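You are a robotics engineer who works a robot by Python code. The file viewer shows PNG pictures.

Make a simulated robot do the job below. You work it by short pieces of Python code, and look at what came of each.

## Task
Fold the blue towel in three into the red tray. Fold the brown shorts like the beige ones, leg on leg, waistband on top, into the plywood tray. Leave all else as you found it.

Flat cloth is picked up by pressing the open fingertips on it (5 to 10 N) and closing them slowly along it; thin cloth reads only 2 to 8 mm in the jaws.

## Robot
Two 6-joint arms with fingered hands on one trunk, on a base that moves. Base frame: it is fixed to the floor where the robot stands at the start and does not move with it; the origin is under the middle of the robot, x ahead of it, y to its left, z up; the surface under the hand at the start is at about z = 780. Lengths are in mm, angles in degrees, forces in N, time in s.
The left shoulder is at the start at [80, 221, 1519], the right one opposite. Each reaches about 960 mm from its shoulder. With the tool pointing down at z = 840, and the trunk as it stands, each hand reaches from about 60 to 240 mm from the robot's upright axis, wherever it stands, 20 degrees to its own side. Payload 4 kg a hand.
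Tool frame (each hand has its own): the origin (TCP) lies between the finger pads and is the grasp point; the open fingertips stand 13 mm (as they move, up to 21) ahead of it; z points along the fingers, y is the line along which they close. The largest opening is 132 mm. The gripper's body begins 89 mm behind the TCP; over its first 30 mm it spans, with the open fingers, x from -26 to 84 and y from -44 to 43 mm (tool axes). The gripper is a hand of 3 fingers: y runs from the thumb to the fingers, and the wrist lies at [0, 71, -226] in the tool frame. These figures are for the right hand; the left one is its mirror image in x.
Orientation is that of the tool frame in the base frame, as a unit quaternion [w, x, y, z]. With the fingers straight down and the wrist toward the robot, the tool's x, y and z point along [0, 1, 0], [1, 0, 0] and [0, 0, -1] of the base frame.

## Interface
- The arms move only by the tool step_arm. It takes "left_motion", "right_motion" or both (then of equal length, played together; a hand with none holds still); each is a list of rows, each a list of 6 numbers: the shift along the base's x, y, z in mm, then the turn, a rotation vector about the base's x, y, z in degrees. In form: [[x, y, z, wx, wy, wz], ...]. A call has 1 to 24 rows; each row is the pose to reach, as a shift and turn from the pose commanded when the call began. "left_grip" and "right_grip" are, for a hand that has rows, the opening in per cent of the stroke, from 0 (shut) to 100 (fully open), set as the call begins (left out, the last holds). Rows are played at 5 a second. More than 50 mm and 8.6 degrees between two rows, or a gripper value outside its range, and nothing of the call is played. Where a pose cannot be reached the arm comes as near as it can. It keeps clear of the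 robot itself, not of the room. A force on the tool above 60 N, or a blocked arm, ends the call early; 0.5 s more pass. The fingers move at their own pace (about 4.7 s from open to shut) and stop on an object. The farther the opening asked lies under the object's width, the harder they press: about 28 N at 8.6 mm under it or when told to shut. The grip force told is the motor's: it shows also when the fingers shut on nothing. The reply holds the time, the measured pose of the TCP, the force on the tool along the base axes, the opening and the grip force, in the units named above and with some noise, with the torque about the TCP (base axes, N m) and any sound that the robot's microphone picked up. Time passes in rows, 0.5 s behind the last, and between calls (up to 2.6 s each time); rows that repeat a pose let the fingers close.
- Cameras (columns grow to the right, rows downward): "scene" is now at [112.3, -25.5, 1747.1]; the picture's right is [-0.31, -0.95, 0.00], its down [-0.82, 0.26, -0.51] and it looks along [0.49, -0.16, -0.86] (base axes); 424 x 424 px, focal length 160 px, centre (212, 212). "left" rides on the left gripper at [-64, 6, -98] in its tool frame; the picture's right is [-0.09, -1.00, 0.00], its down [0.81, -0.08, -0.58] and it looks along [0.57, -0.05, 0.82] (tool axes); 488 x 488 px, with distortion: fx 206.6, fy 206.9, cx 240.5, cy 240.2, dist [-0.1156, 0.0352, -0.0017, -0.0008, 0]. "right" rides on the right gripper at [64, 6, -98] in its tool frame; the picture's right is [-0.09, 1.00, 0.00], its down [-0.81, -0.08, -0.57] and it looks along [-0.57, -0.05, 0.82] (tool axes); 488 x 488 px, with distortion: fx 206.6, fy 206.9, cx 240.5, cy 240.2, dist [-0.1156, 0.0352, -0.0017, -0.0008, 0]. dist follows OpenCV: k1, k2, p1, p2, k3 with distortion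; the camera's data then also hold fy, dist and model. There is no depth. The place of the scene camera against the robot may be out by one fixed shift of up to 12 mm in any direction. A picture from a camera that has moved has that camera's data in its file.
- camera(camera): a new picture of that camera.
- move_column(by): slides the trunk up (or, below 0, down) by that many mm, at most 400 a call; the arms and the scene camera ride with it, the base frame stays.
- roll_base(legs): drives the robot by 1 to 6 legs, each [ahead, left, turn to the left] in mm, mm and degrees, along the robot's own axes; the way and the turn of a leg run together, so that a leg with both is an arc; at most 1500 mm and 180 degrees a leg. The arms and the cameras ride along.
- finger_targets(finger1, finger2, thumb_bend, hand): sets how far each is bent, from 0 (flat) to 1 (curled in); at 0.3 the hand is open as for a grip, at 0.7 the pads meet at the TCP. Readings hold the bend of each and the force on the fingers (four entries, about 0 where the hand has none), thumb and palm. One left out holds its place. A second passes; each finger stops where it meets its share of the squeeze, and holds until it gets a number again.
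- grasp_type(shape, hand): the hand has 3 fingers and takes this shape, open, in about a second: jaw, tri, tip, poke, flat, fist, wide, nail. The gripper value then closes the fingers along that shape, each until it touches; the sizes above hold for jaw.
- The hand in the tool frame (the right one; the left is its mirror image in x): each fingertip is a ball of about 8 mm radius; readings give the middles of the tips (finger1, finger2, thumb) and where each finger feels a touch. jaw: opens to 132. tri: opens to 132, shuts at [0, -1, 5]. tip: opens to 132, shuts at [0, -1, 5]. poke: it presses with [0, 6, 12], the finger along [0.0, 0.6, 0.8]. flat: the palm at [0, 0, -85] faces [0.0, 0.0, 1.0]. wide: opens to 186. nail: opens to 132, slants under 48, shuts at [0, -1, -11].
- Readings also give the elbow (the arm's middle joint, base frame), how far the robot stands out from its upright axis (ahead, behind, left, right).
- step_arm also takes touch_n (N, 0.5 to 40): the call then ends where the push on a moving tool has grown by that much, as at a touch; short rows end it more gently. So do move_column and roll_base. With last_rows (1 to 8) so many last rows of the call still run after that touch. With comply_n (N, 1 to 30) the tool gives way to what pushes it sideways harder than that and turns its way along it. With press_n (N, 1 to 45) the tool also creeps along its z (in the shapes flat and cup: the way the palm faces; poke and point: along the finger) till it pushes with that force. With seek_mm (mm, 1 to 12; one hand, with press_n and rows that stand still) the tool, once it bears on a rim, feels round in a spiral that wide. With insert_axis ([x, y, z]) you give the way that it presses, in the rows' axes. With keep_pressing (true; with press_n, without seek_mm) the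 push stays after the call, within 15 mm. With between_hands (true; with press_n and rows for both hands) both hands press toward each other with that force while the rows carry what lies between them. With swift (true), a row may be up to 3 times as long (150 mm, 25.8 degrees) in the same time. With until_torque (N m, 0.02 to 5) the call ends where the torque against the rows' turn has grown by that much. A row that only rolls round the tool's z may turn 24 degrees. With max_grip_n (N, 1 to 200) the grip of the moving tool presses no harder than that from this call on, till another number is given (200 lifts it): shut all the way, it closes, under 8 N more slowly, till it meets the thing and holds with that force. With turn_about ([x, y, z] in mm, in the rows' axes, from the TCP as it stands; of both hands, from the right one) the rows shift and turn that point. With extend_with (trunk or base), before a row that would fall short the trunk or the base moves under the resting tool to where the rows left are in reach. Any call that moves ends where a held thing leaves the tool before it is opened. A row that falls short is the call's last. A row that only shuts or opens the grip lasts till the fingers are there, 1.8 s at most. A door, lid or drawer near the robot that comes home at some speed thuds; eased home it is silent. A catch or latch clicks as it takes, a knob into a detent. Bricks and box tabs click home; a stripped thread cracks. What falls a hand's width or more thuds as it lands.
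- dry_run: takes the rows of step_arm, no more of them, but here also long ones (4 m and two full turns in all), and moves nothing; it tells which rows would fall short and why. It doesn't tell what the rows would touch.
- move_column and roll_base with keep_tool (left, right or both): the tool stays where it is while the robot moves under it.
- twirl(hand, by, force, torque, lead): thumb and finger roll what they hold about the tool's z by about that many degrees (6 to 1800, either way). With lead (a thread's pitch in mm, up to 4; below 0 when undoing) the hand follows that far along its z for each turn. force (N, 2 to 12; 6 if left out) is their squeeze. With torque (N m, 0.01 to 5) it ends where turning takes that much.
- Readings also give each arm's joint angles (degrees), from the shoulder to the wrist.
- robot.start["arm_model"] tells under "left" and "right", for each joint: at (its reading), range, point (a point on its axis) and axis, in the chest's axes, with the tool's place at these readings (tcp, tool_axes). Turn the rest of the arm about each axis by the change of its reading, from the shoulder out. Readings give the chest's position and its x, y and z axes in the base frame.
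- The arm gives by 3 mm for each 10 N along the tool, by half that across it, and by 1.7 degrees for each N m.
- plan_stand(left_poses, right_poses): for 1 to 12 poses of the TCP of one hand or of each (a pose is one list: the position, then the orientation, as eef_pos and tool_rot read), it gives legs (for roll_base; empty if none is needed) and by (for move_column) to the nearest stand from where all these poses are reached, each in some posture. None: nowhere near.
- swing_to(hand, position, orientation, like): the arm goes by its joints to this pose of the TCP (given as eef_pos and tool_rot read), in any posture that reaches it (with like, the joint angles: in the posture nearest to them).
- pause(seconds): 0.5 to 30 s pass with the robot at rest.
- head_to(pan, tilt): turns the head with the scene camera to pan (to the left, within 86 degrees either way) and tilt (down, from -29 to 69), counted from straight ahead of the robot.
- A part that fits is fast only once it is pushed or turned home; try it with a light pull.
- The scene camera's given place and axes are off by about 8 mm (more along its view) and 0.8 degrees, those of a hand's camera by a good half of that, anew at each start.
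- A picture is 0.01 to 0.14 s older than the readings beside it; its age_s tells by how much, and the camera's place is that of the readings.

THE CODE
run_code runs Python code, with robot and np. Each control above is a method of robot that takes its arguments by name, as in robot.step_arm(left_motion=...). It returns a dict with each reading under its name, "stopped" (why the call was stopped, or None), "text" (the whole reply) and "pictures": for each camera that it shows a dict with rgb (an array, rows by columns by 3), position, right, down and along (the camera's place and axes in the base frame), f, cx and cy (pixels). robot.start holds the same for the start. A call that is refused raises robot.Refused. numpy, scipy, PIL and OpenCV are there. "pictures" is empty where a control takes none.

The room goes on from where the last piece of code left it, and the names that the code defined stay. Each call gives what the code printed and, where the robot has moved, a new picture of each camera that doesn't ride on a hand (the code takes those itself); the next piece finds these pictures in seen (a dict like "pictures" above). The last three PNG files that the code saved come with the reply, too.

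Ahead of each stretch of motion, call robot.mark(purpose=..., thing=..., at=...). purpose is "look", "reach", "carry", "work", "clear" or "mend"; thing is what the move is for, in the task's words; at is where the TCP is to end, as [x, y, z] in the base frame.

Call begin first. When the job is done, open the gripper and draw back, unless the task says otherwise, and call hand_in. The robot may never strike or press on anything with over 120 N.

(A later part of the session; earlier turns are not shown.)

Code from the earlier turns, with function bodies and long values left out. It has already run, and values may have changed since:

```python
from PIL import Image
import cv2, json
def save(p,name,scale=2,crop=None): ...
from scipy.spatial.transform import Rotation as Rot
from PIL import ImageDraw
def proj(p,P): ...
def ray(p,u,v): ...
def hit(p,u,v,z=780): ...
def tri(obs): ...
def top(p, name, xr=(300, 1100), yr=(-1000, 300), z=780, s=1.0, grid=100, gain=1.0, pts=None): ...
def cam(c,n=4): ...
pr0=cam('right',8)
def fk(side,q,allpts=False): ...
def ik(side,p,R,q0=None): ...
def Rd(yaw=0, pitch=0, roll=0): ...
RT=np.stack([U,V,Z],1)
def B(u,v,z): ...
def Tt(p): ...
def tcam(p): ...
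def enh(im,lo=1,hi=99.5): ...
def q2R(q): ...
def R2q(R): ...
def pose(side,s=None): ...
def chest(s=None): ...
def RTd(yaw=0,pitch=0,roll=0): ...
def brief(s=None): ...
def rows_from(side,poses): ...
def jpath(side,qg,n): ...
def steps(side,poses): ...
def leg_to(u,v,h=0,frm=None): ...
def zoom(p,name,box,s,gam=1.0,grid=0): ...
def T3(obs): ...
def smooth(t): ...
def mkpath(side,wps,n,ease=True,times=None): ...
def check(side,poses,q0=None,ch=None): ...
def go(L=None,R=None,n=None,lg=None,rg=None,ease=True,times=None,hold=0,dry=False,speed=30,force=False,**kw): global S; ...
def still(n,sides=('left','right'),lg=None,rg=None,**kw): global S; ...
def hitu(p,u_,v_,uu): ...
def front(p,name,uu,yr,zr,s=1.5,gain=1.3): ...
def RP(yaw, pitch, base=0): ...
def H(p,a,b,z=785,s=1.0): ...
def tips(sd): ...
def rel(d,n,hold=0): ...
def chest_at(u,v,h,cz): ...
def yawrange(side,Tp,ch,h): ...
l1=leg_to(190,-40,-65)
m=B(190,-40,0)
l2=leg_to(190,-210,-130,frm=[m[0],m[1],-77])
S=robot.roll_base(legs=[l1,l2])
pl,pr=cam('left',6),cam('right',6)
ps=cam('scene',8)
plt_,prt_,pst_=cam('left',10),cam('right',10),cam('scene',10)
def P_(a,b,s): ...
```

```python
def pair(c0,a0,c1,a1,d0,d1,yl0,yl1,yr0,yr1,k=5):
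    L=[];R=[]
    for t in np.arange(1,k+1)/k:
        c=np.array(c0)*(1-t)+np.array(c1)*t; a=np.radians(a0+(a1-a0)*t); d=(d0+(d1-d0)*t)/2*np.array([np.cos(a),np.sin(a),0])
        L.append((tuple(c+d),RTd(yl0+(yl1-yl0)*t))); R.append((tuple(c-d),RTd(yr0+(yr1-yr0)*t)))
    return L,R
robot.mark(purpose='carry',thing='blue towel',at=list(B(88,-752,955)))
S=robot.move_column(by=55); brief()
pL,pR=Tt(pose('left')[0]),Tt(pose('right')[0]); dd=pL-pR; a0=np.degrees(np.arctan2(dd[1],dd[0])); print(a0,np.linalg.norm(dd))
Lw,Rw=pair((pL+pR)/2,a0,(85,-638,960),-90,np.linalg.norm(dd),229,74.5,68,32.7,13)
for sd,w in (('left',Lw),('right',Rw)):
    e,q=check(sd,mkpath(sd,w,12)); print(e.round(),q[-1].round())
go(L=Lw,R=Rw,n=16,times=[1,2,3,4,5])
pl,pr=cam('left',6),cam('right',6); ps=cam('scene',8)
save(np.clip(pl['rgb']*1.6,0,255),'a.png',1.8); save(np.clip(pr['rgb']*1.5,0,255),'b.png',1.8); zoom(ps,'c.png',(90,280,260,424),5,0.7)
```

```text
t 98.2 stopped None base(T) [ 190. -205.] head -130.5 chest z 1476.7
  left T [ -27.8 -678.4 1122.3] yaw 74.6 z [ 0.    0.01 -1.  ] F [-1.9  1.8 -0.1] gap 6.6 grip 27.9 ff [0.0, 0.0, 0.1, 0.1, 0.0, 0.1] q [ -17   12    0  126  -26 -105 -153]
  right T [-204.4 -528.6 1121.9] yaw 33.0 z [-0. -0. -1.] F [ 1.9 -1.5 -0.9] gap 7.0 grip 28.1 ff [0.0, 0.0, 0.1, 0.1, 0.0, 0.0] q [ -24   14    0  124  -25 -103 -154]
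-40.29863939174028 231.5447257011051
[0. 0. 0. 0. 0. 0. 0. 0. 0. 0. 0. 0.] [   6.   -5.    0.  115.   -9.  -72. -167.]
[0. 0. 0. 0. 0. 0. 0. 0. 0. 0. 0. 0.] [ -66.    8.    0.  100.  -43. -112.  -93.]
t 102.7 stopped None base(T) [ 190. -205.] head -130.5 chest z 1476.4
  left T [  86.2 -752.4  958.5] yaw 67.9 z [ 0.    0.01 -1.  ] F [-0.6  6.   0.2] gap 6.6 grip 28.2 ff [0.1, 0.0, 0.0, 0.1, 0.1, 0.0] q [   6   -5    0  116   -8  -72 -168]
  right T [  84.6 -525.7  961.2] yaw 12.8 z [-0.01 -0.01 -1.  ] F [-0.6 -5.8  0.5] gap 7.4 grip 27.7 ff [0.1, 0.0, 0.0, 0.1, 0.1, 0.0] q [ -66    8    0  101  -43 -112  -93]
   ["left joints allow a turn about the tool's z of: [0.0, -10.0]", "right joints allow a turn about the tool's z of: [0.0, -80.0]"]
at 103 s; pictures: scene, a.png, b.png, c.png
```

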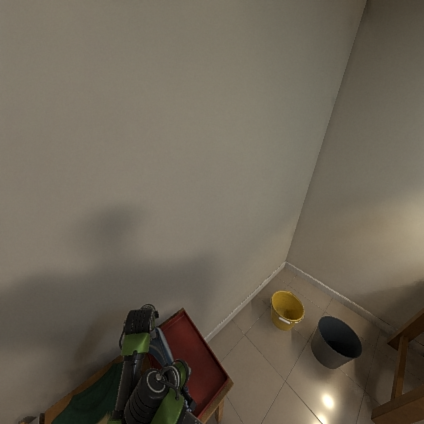

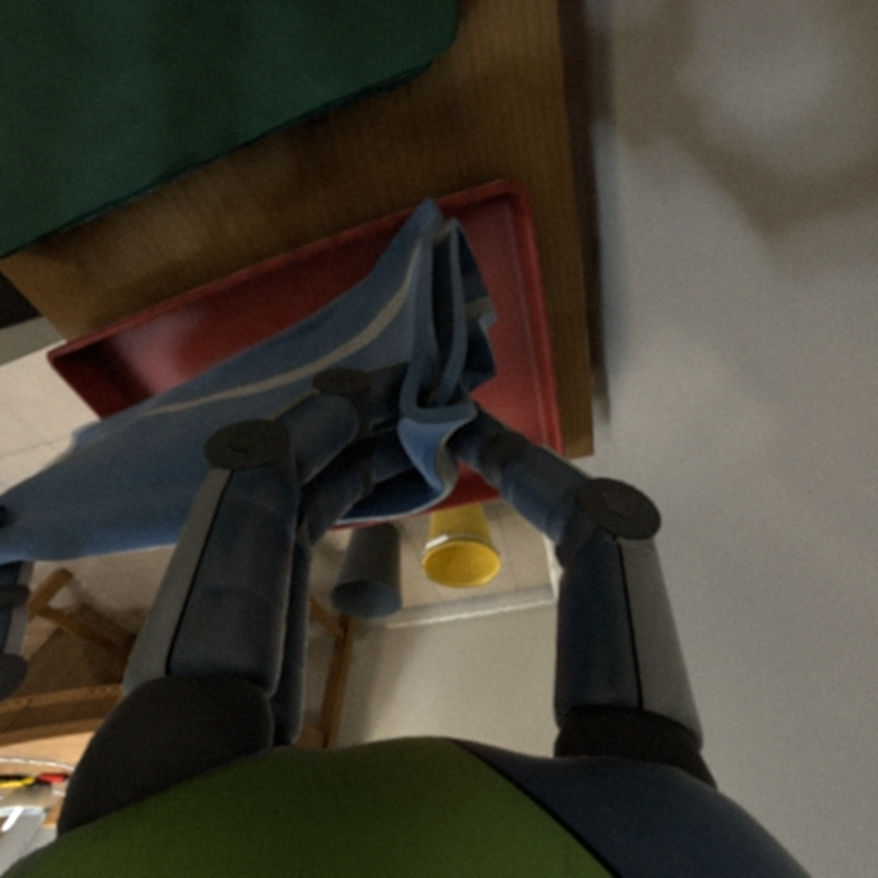

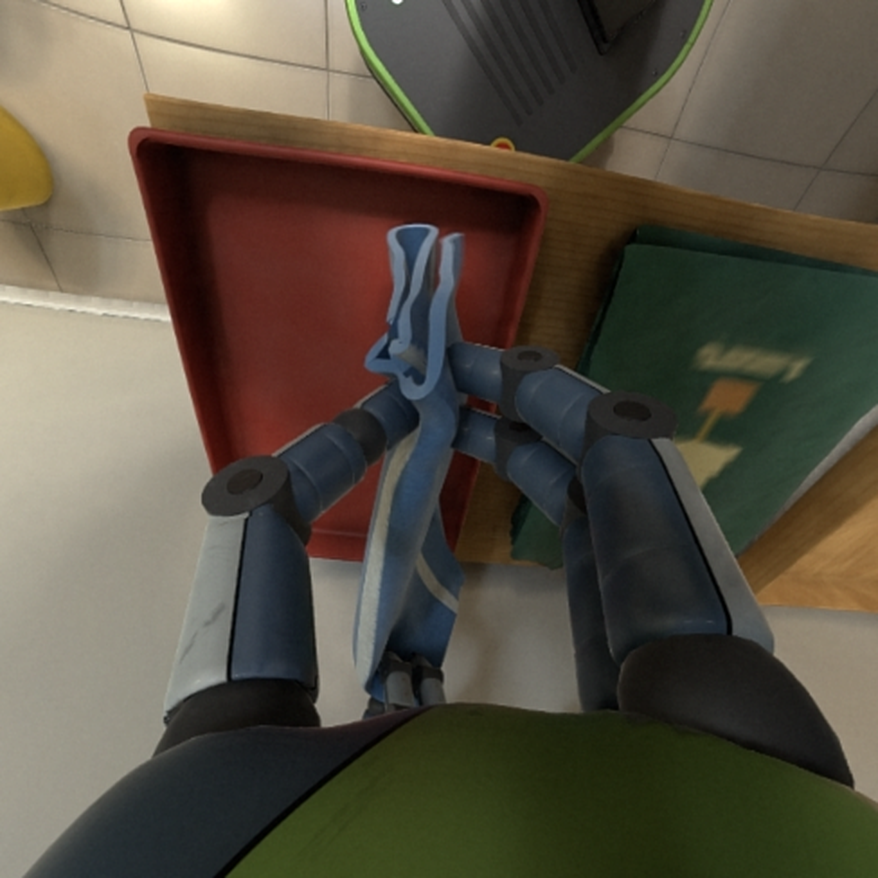

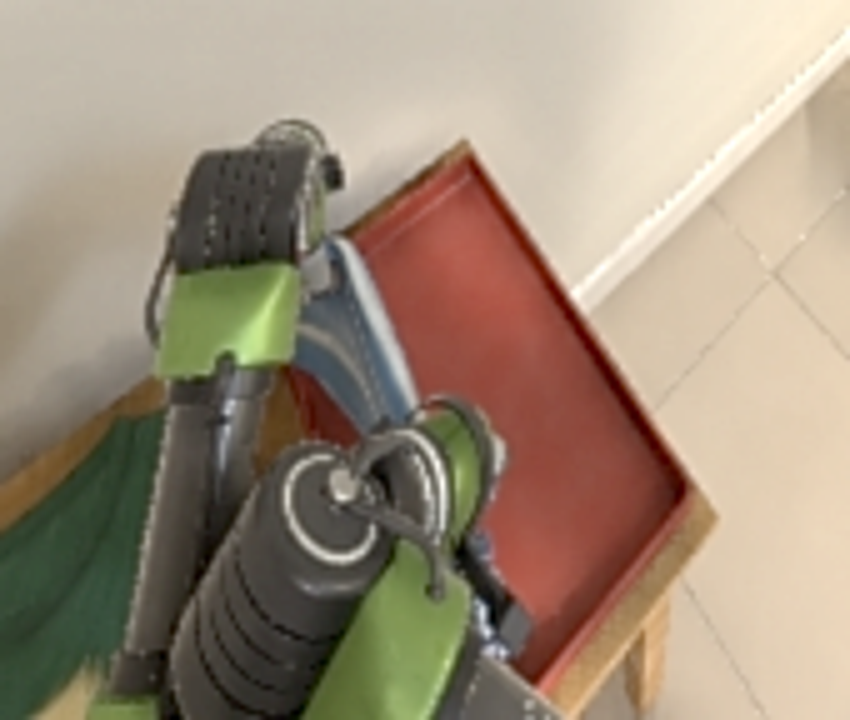

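```python
for z in (820,835): print(z,'R bottom',H(pr,392,228,z,1.8),H(pr,436,228,z,1.8),'L bottom',H(pl,455,219,z,1.8),H(pl,440,232,z,1.8))
print('flap',H(pr,453,234,850,1.8),H(pl,430,200,850,1.8),T3([(pl,*P_(430,200,1.8)),(pr,*P_(463,578,1.8))]))
print('rim R',H(pr,548,192,814,1.8),H(pr,130,130,814,1.8),H(pr,462,555,814,1.8),'rim L',H(pl,520,180,814,1.8),H(pl,47,352,814,1.8))
print(T3([(pl,*P_(47,352,1.8)),(pr,*P_(547,190,1.8))]),T3([(prt_,*P_(567,219,1.8)),(pr,*P_(145,94,1.8))]),T3([(plt_,*P_(611,308,1.8)),(pl,*P_(592,455,1.8))]))
```

```text
820 R bottom [  55.9 -488.7  820. ] [  81.2 -485.5  820. ] L bottom [ 127.2 -775.8  820. ] [ 123.  -765.7  820. ]
835 R bottom [  57.2 -487.   835. ] [  80.9 -484.   835. ] L bottom [ 128.5 -775.5  835. ] [ 124.6 -766.   835. ]
flap [  89.5 -484.2  850. ] [ 141.4 -765.8  850. ] (array([ 143.1, -765.6,  857.1]), array([2.1, 1. ]))
rim R [ 142.2 -457.7  814. ] [ -90.1 -456.3  814. ] [ 150.4 -787.7  814. ] rim L [ 136.1 -816.1  814. ] [ 138.5 -461.1  814. ]
(array([ 140.1, -457.2,  811.8]), array([1.8, 1.9])) (array([-106.5, -436.6,  767. ]), array([0.1, 0.3])) (array([-105.7, -852.4,  780.2]), array([0.1, 0.1]))
at 103 s; pictures: none, as the robot has not moved
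```

```python
robot.mark(purpose='carry',thing='blue towel',at=list(B(-22,-752,806)))
Lw=[((78,-750,935),RTd(68)),((76,-750,912),RTd(67)),((58,-750,886),RTd(64)),((22,-751,850),RTd(60)),((-22,-752,810),RTd(56))]
Rw=[((106,-527,935),RTd(15)),((99,-527,912),RTd(11)),((68,-526,886),RTd(3)),((25,-525,850),RTd(-6)),((-22,-525,810),RTd(-14))]
for sd,w in (('left',Lw),('right',Rw)):
    e,q=check(sd,mkpath(sd,w,14)); print(e.round(),q[-1].round())
go(L=Lw,R=Rw,n=18,times=[1,1.8,2.8,4,5.3])
pl,pr=cam('left',6),cam('right',6); ps=cam('scene',8)
save(np.clip(pl['rgb']*1.6,0,255),'a.png',1.8); save(np.clip(pr['rgb']*1.5,0,255),'b.png',1.8); zoom(ps,'c.png',(90,280,260,424),5,0.7)
```

```text
[0. 0. 0. 0. 0. 0. 0. 0. 0. 0. 0. 0. 0. 0.] [  -5.    5.    0.   80.  -10.  -46. -164.]
[0. 0. 0. 0. 0. 0. 0. 0. 0. 0. 0. 0. 0. 0.] [ -51.    8.    0.   75.  -36. -100.  -67.]
DRY 18 right hand would fall short: row 2, 3, 4, 5, 6, 7, 8, 9, 10, 11, 12, 13, 14, 15, 16, 17 (row 2: the arm would meet the other arm; short by 7.0 mm and 0.0 degrees; another posture of the arm reaches the last pose; with extend_with the robot looks for a place from which the rows are in reach)
left fingertips at the last pose, as now bent (base frame): [[-164.0, -734.0, 807.0], [-182.0, -717.0, 808.0], [-186.0, -738.0, 810.0]]
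right fingertips at the last pose, as now bent (base frame): [[-118.0, -500.0, 805.0], [-130.0, -520.0, 805.0], [-142.0, -501.0, 806.0]]
at 103 s; pictures: scene, a.png, b.png, c.png
```

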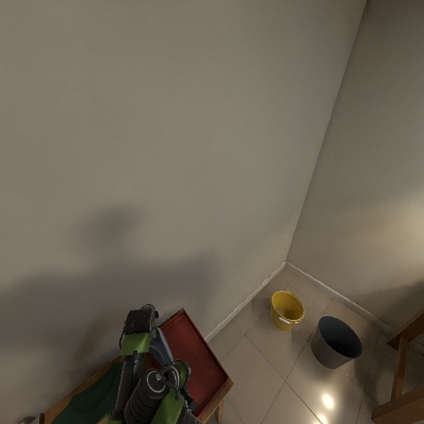

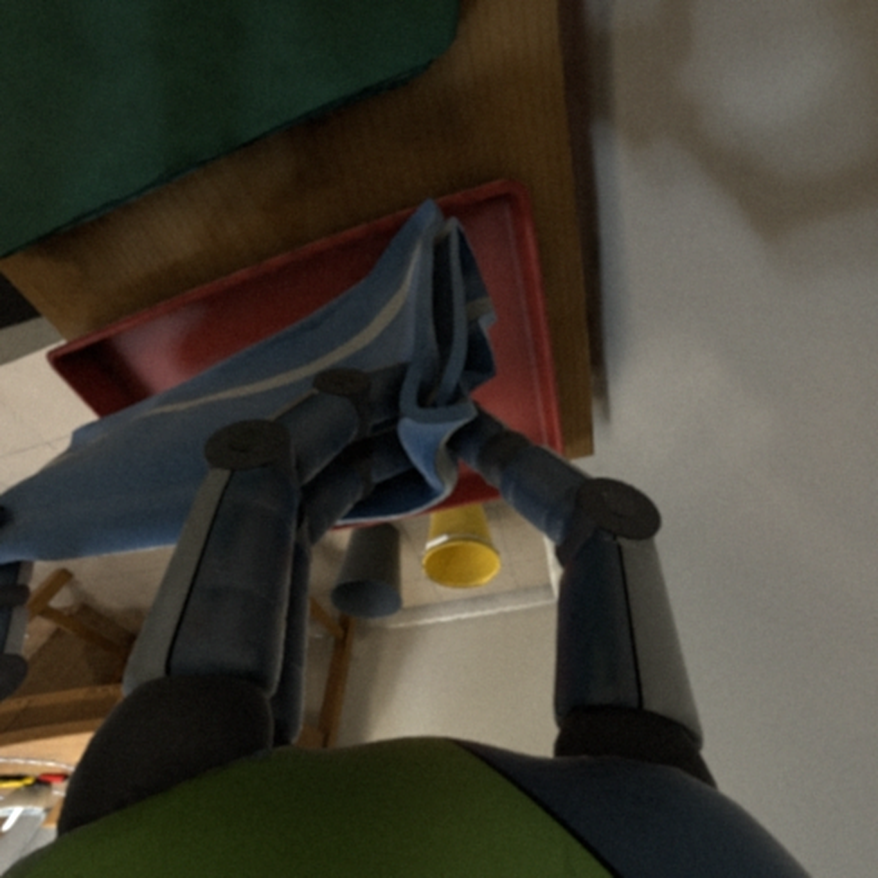

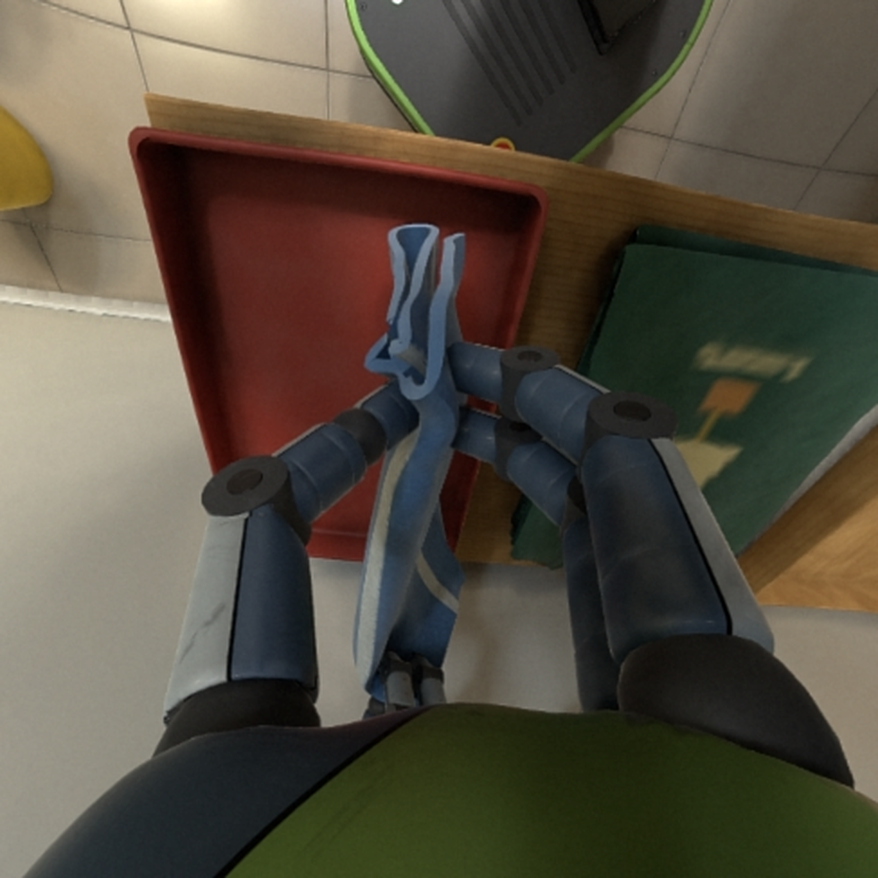

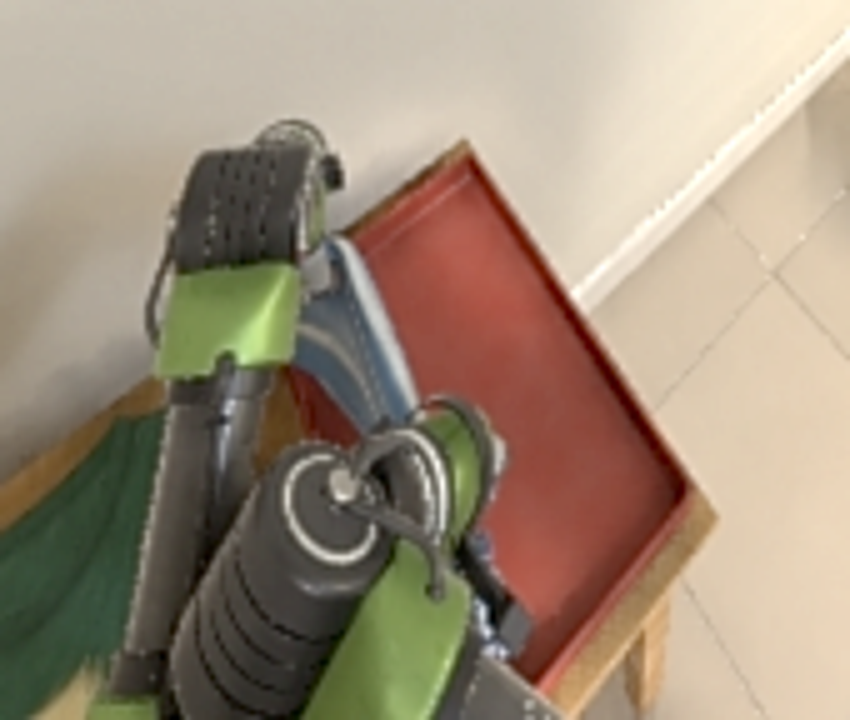

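```python
def RL_(yaw,dirn,ang):
    # fingers lean by ang toward table direction dirn (deg)
    d=np.array([np.cos(np.radians(dirn)),np.sin(np.radians(dirn)),0]); ax=np.cross([0,0,-1.],d)
    return RT@Rot.from_rotvec(ax*np.radians(ang)).as_matrix()@Rd(yaw)
Rw=[((102,-527,936),RL_(12,-35,14)),((96,-527,912),RL_(8,-35,17)),((66,-526,886),RL_(2,-35,18)),((24,-525,850),RL_(-6,-35,18)),((-22,-525,811),RL_(-14,-35,16))]
if go(L=Lw,R=Rw,n=18,times=[1.2,2,3,4.2,5.5]):
    pl,pr=cam('left',6),cam('right',6); ps=cam('scene',8)
    save(np.clip(pl['rgb']*1.6,0,255),'a.png',1.8); save(np.clip(pr['rgb']*1.5,0,255),'b.png',1.8); zoom(ps,'c.png',(90,280,260,424),5,0.7)
```

```text
t 107.3 stopped None base(T) [ 190. -205.] head -130.4 chest z 1476.4
  left T [ -22.7 -752.5  812.7] yaw 55.9 z [-0.01 -0.   -1.  ] F [0.4 3.5 2.3] gap 6.6 grip 27.9 ff [0.1, 0.1, 0.0, 0.0, 0.1, 0.0] q [  -5    4    0   81  -10  -46 -164]
  right T [ -21.5 -524.1  811.8] yaw -12.8 z [ 0.23 -0.16 -0.96] F [ 1.  -3.8  3. ] gap 7.4 grip 28.4 ff [0.1, 0.0, 0.1, 0.1, 0.0, 0.0] q [-44   0   0  87 -25 -90 -70]
   ["left joints allow a turn about the tool's z of: [0.0, -340.0]", "right joints allow a turn about the tool's z of: [70.0, -90.0]"]
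at 107 s; pictures: scene, a.png, b.png, c.png
```

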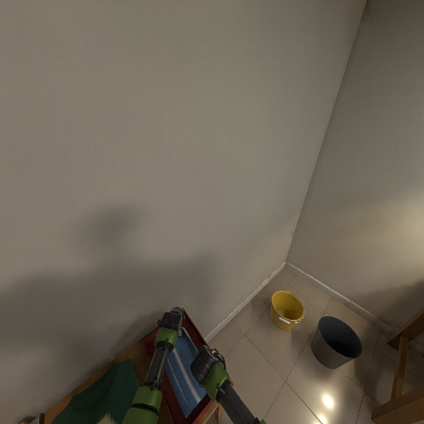

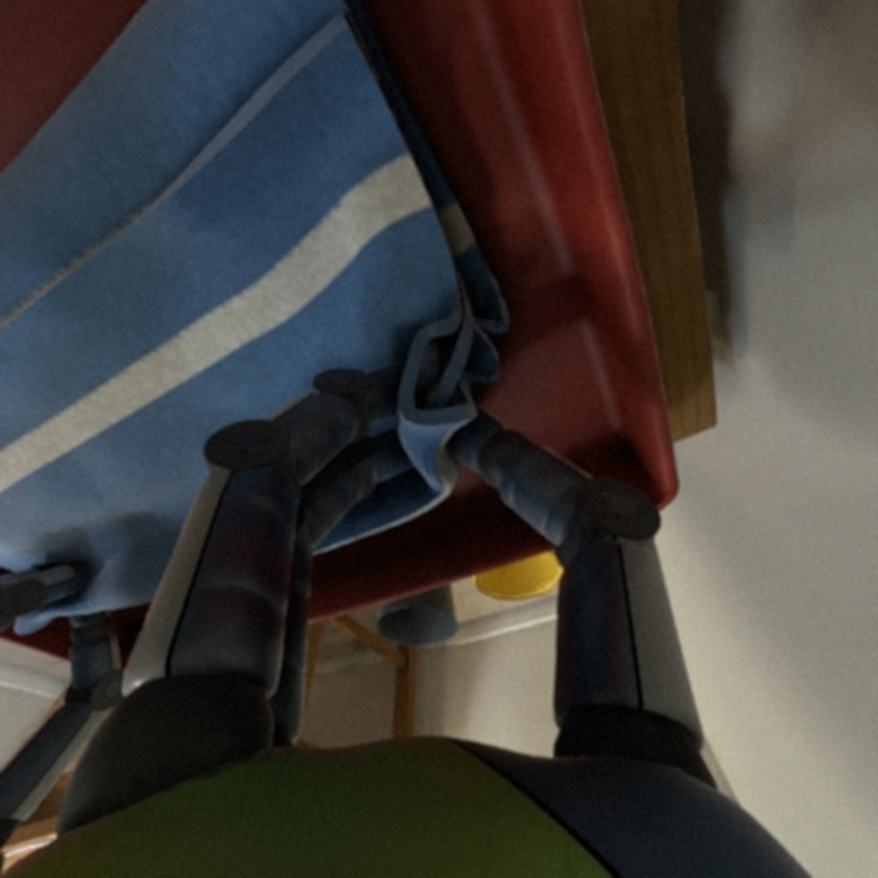

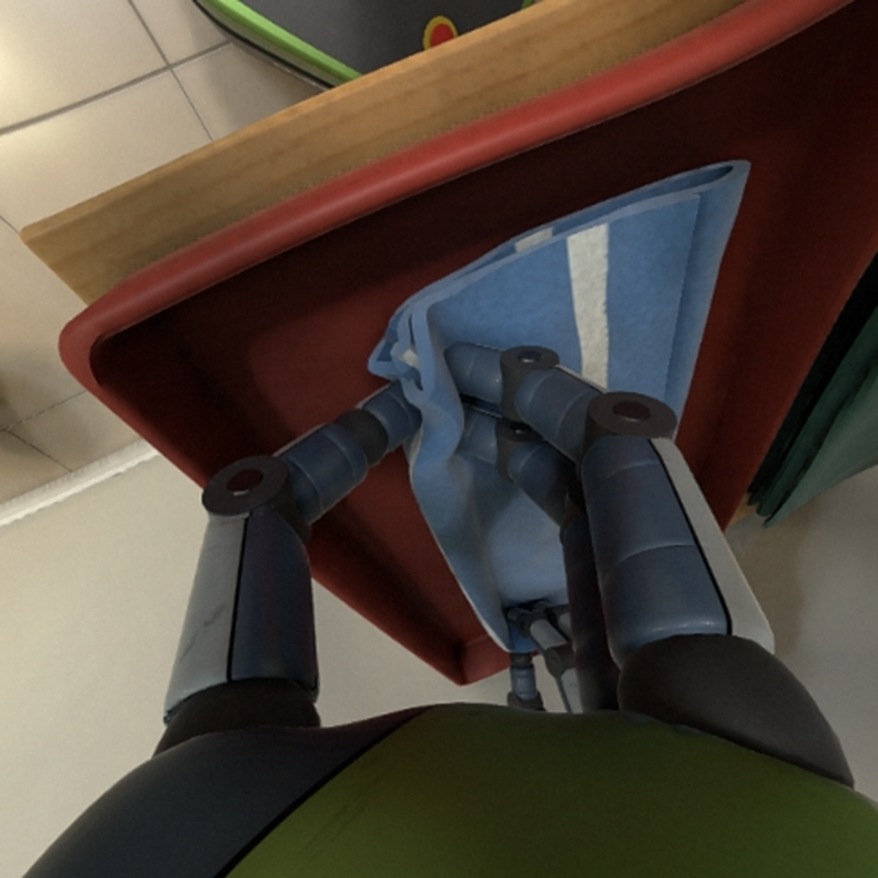

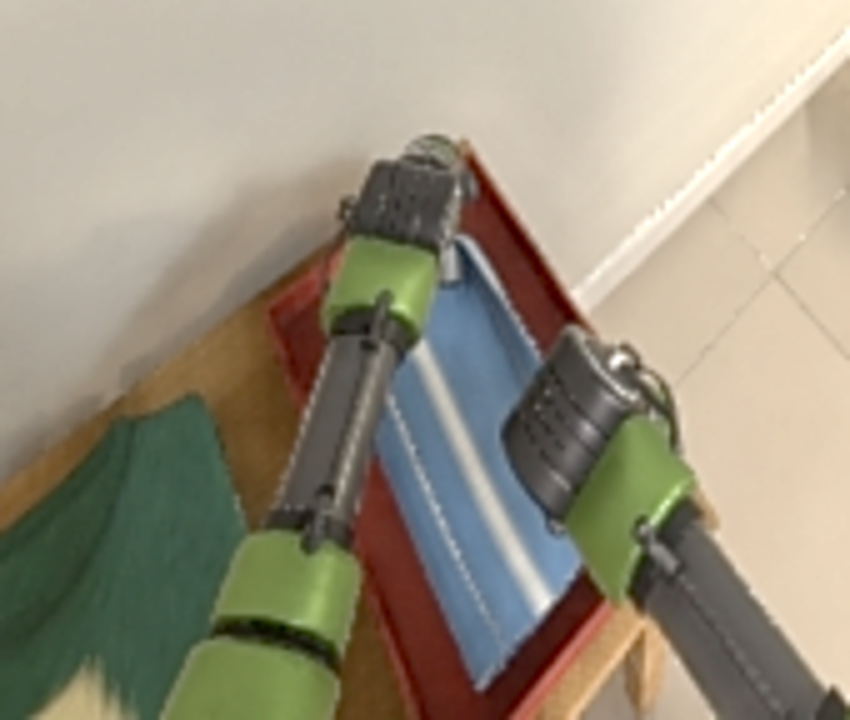

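```python
robot.mark(purpose='clear',thing='blue towel',at=list(B(-45,-752,930)))
go(L=[((-29,-757,816),None)],R=[((-31,-522,817),None)],n=5,lg=27,rg=27,ease=False)
go(L=[((-46,-758,826),None),((-55,-752,865),None),((-55,-735,930),RTd(62))],R=[((-46,-519,828),None),((-60,-512,865),None),((-90,-480,930),RL_(10,-35,5))],n=9)
pl,pr=cam('left',6),cam('right',6); ps=cam('scene',8)
top(tcam(pl),'a.png',xr=(-130,170),yr=(-860,-420),s=2.3,z=795,grid=50,gain=2.2)
top(tcam(pr),'b.png',xr=(-130,170),yr=(-860,-420),s=2.3,z=795,grid=50,gain=1.8)
top(tcam(ps),'c.png',xr=(-130,170),yr=(-860,-420),s=2.3,z=795,grid=50,gain=2)
```

```text
t 108.9 stopped None base(T) [ 190. -205.] head -130.5 chest z 1476.4
  left T [ -29.2 -757.4  815.5] yaw 56.0 z [-0.01 -0.   -1.  ] F [-0.2  0.1 -0.3] gap 30.4 grip 0.1 ff [0.0, 0.1, 0.1, 0.0, 0.0, 0.0] q [  -5    5    0   80  -10  -46 -164]
  right T [ -31.3 -521.2  815.6] yaw -13.1 z [ 0.23 -0.15 -0.96] F [0.7 0.6 0.2] gap 36.7 grip 0.0 ff [0.0, 0.0, 0.0, 0.0, 0.0, 0.0] q [-43   0   0  88 -25 -90 -72]
   ["left joints allow a turn about the tool's z of: [0.0, -340.0]", "right joints allow a turn about the tool's z of: [60.0, -90.0]"]
t 111.4 stopped None base(T) [ 190. -205.] head -130.5 chest z 1476.4
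  left T [ -55.5 -735.1  929.8] yaw 62.2 z [-0. -0. -1.] F [-0.1 -0.4 -0.2] gap 35.9 grip 0.0 ff [0.1, 0.1, 0.0, 0.0, 0.0, 0.1] q [ -11    6    0   98  -16  -68 -155]
  right T [ -90.  -479.6  930.1] yaw 9.7 z [ 0.07 -0.05 -1.  ] F [ 1.  -0.2  0.2] gap 36.7 grip 0.1 ff [0.1, 0.0, 0.0, 0.0, 0.0, 0.0] q [ -40   -6    0  113  -36  -95 -106]
   ["left joints allow a turn about the tool's z of: [10.0, -90.0]", "right joints allow a turn about the tool's z of: [30.0, -60.0]"]
at 111 s; pictures: scene, a.png, b.png, c.png
```

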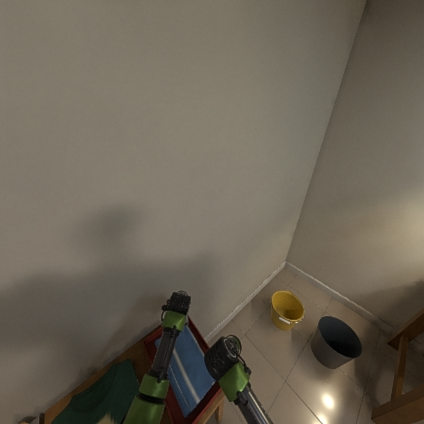

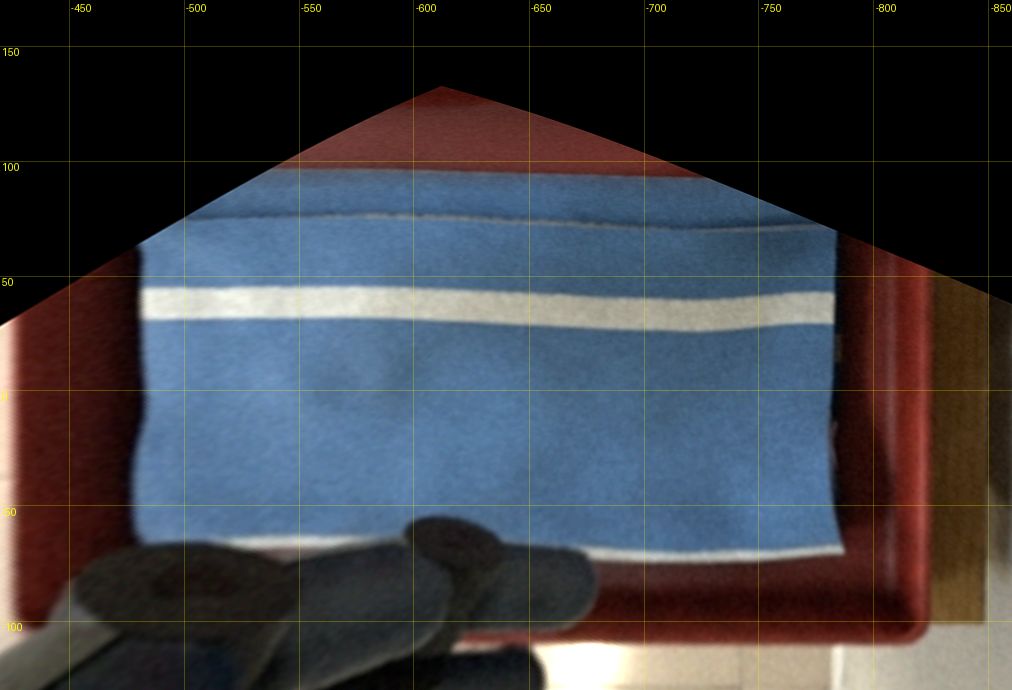

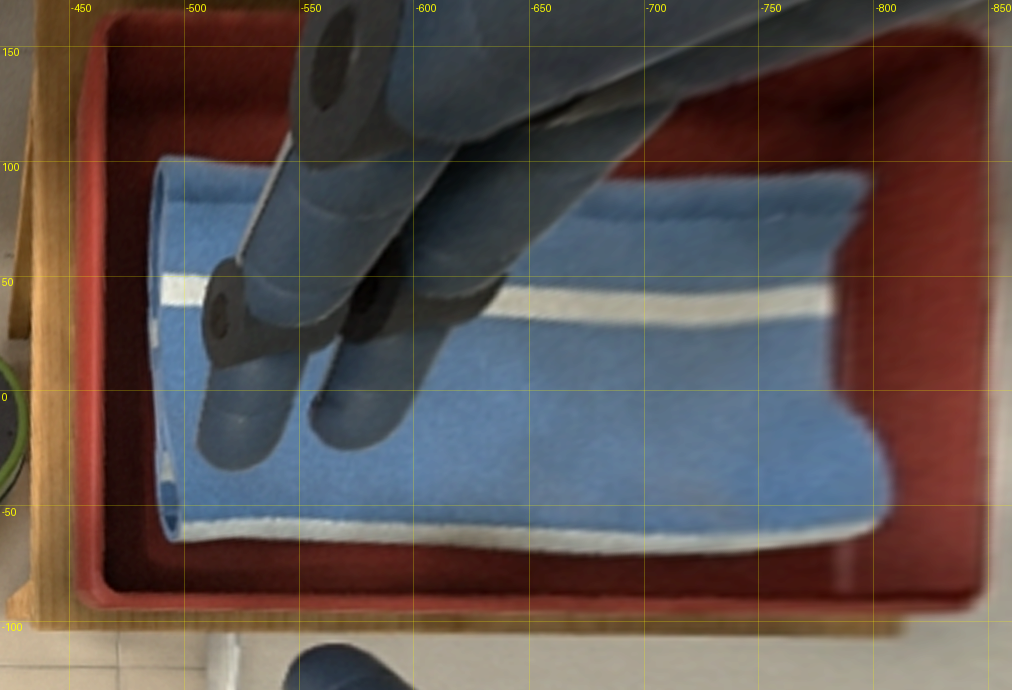

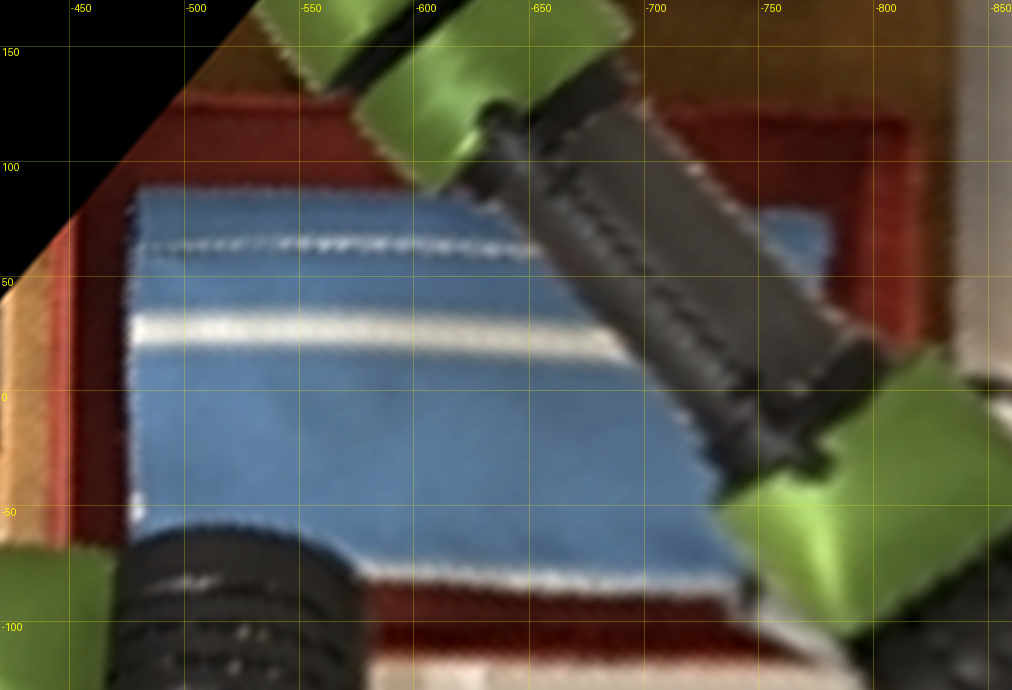

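```python
def relpose(x,y,dz,yaw,pitch=0):
    c,C=chest(); return tuple(Tt(c+C@np.array([x,y,dz]))),C@Rot.from_euler('y',-pitch,degrees=True).as_matrix()@Rd(yaw)
robot.mark(purpose='reach',thing='brown shorts',at=list(B(700,10,970)))
go(L=[relpose(490,190,-440,-165)],R=[relpose(490,-230,-440,165)],lg=50,rg=50)
l1=leg_to(215,-170,0); print(l1)
m=B(185,-185,0)
l1=leg_to(185,-185,-65); l2=leg_to(215,-170,0,frm=[m[0],m[1],-77])
S=robot.roll_base(legs=[leg_to(215,-170,0)]); brief()
S=robot.move_column(by=-70); brief()
pl,pr=cam('left',8),cam('right',8); ps=cam('scene',10)
save(np.clip(pl['rgb']*1.5,0,255),'a.png',2); save(np.clip(pr['rgb']*1.4,0,255),'b.png',2); zoom(ps,'c.png',(150,280,290,400),7,0.7)
```

```text
t 113.7 stopped None base(T) [ 190. -205.] head -130.5 chest z 1476.4
  left T [  13.1 -702.  1035.3] yaw 64.1 z [ 0.01 -0.   -1.  ] F [-0.4 -0.5 -0.3] gap 64.7 grip 0.1 ff [0.1, 0.1, 0.0, 0.1, 0.1, 0.0] q [  -8    0    0  124  -15  -86 -161]
  right T [-306.2 -428.2 1035.2] yaw 34.4 z [ 0.01  0.   -1.  ] F [ 0.7 -0.1 -0.3] gap 65.5 grip 0.2 ff [0.0, 0.0, 0.0, 0.1, 0.1, 0.0] q [  -1    0    0  124  -10  -86 -166]
   ["left joints allow a turn about the tool's z of: [10.0, -60.0]", "right joints allow a turn about the tool's z of: [60.0, 0.0]"]
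[-27.542398949014093, 46.54821356229179, 130.5]
t 119.7 stopped None base(T) [ 216. -168.] head 0.0 chest z 1476.4
  left T [ 707.6   17.9 1035.4] yaw -165.6 z [-0.    0.01 -1.  ] F [0.5 0.  0.5] gap 64.7 grip 0.1 ff [0.0, 0.0, 0.0, 0.1, 0.0, 0.0] q [  -8    0    0  124  -15  -87 -161]
  right T [ 705.2 -402.5 1035.3] yaw 164.7 z [-0.01  0.01 -1.  ] F [-0.5  0.5  0.1] gap 65.5 grip 0.1 ff [0.1, 0.1, 0.0, 0.0, 0.1, 0.0] q [  -1    0    0  124  -10  -86 -166]
t 121.0 stopped None base(T) [ 216. -168.] head 0.0 chest z 1406.2
  left T [707.9  17.8 965.7] yaw -165.6 z [-0.    0.01 -1.  ] F [ 0.3 -0.1  0.1] gap 64.7 grip 0.1 ff [0.0, 0.0, 0.0, 0.1, 0.1, 0.0] q [  -8    0    0  124  -15  -87 -161]
  right T [ 705.5 -402.6  965.4] yaw 164.7 z [-0.01  0.01 -1.  ] F [-0.7 -0.   1.1] gap 65.5 grip 0.0 ff [0.0, 0.1, 0.1, 0.0, 0.1, 0.0] q [  -1    0    0  124  -10  -86 -166]
at 121 s; pictures: scene, a.png, b.png, c.png
```

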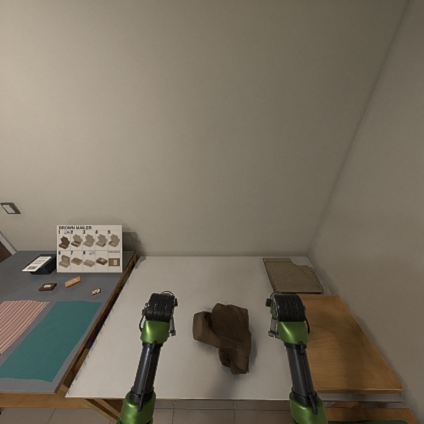

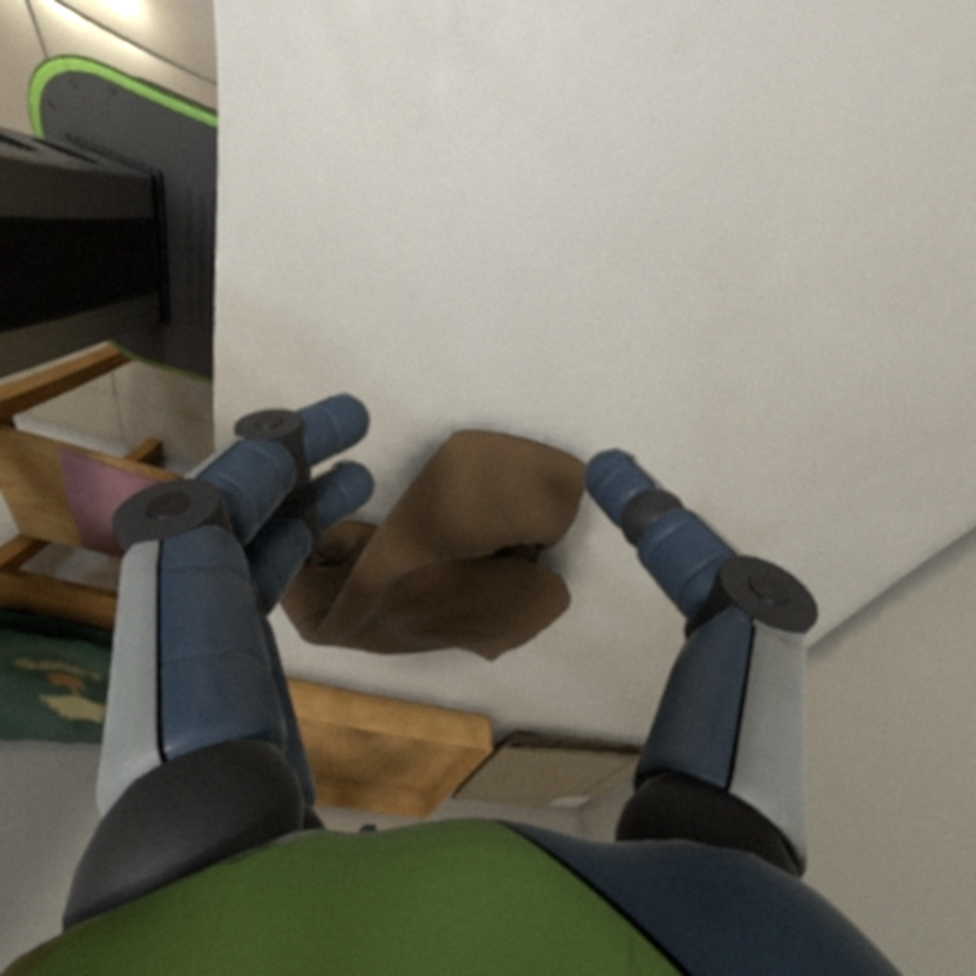

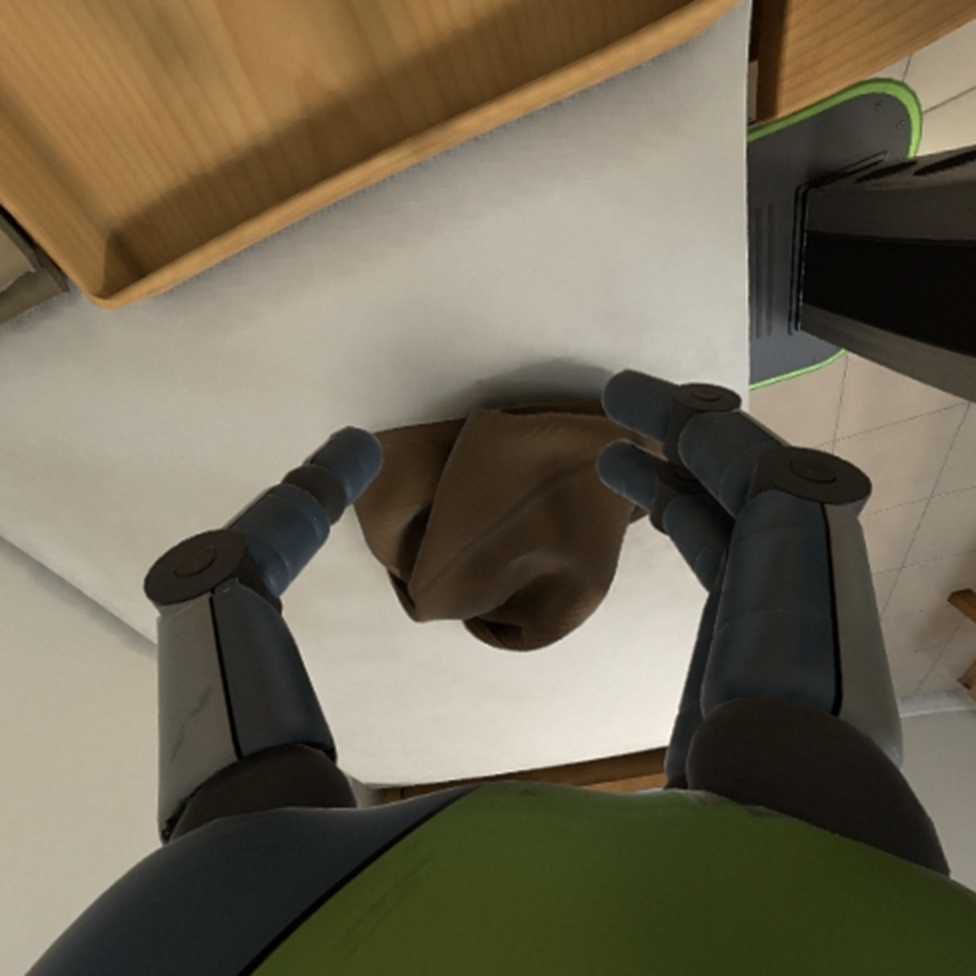

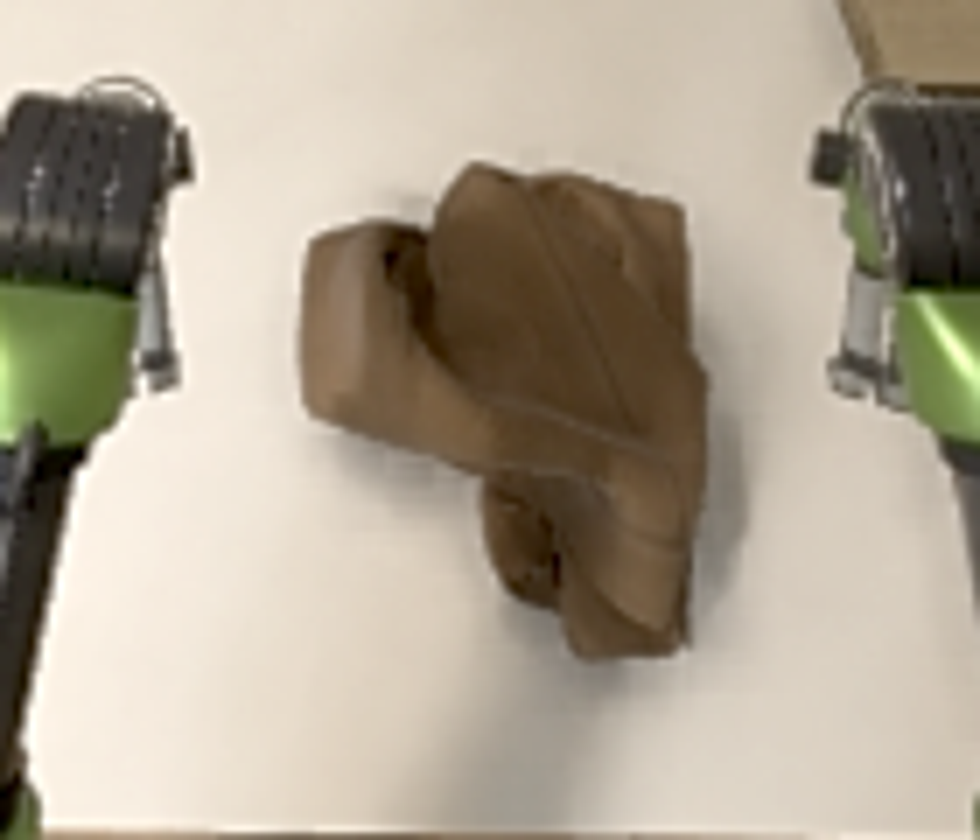

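```python
def camf(c,n=24):
    ps_=[robot.camera(camera=c)['pictures'][c] for _ in range(n)]
    p=dict(ps_[-1]); p['rgb']=np.mean([np.asarray(q['rgb'],float) for q in ps_],0); return p
def brownmask(a):
    a=a.astype(float); return (a[...,0]>a[...,2]*1.25+2)&(a[...,0]>a[...,1]*1.12)&(a[...,0]<125)
def zb(p,name,box,s,grid=20,hi=None,lo=None,sharp=0.8):
    x0,y0,x1,y1=box; a=np.asarray(p['rgb'],np.float32)[y0:y1,x0:x1]; m=brownmask(a); g=a.mean(2)
    l,h=np.percentile(g[m],[2,99]); h=hi or h; l=lo if lo is not None else l*0.8
    a=cv2.resize(a,None,fx=s,fy=s,interpolation=cv2.INTER_CUBIC); a=a+sharp*(a-cv2.GaussianBlur(a,(0,0),1.5*s))
    c=np.clip((a-l)/(h*1.25-l),0,1)*255
    im=Image.fromarray(c.astype(np.uint8)); d=ImageDraw.Draw(im,'RGBA')
    if grid:
        for x in range(-(-x0//grid)*grid,x1,grid): d.line([((x-x0+.5)*s,0),((x-x0+.5)*s,im.height)],fill=(0,255,255,40)); d.text(((x-x0+.5)*s+2,2),str(x),fill=(0,90,255,255))
        for y in range(-(-y0//grid)*grid,y1,grid): d.line([(0,(y-y0+.5)*s),(im.width,(y-y0+.5)*s)],fill=(0,255,255,40)); d.text((2,(y-y0+.5)*s+2),str(y),fill=(0,90,255,255))
    im.save(name)
pl7,pr7,ps7=camf('left'),camf('right'),camf('scene')
zb(pr7,'a.png',(165,185,345,335),6); zb(ps7,'b.png',(185,295,260,382),11,10); zb(pr0,'c.png',(185,0,488,275),3.5)
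```

```text
at 121 s; pictures: a.png, b.png, c.png
```

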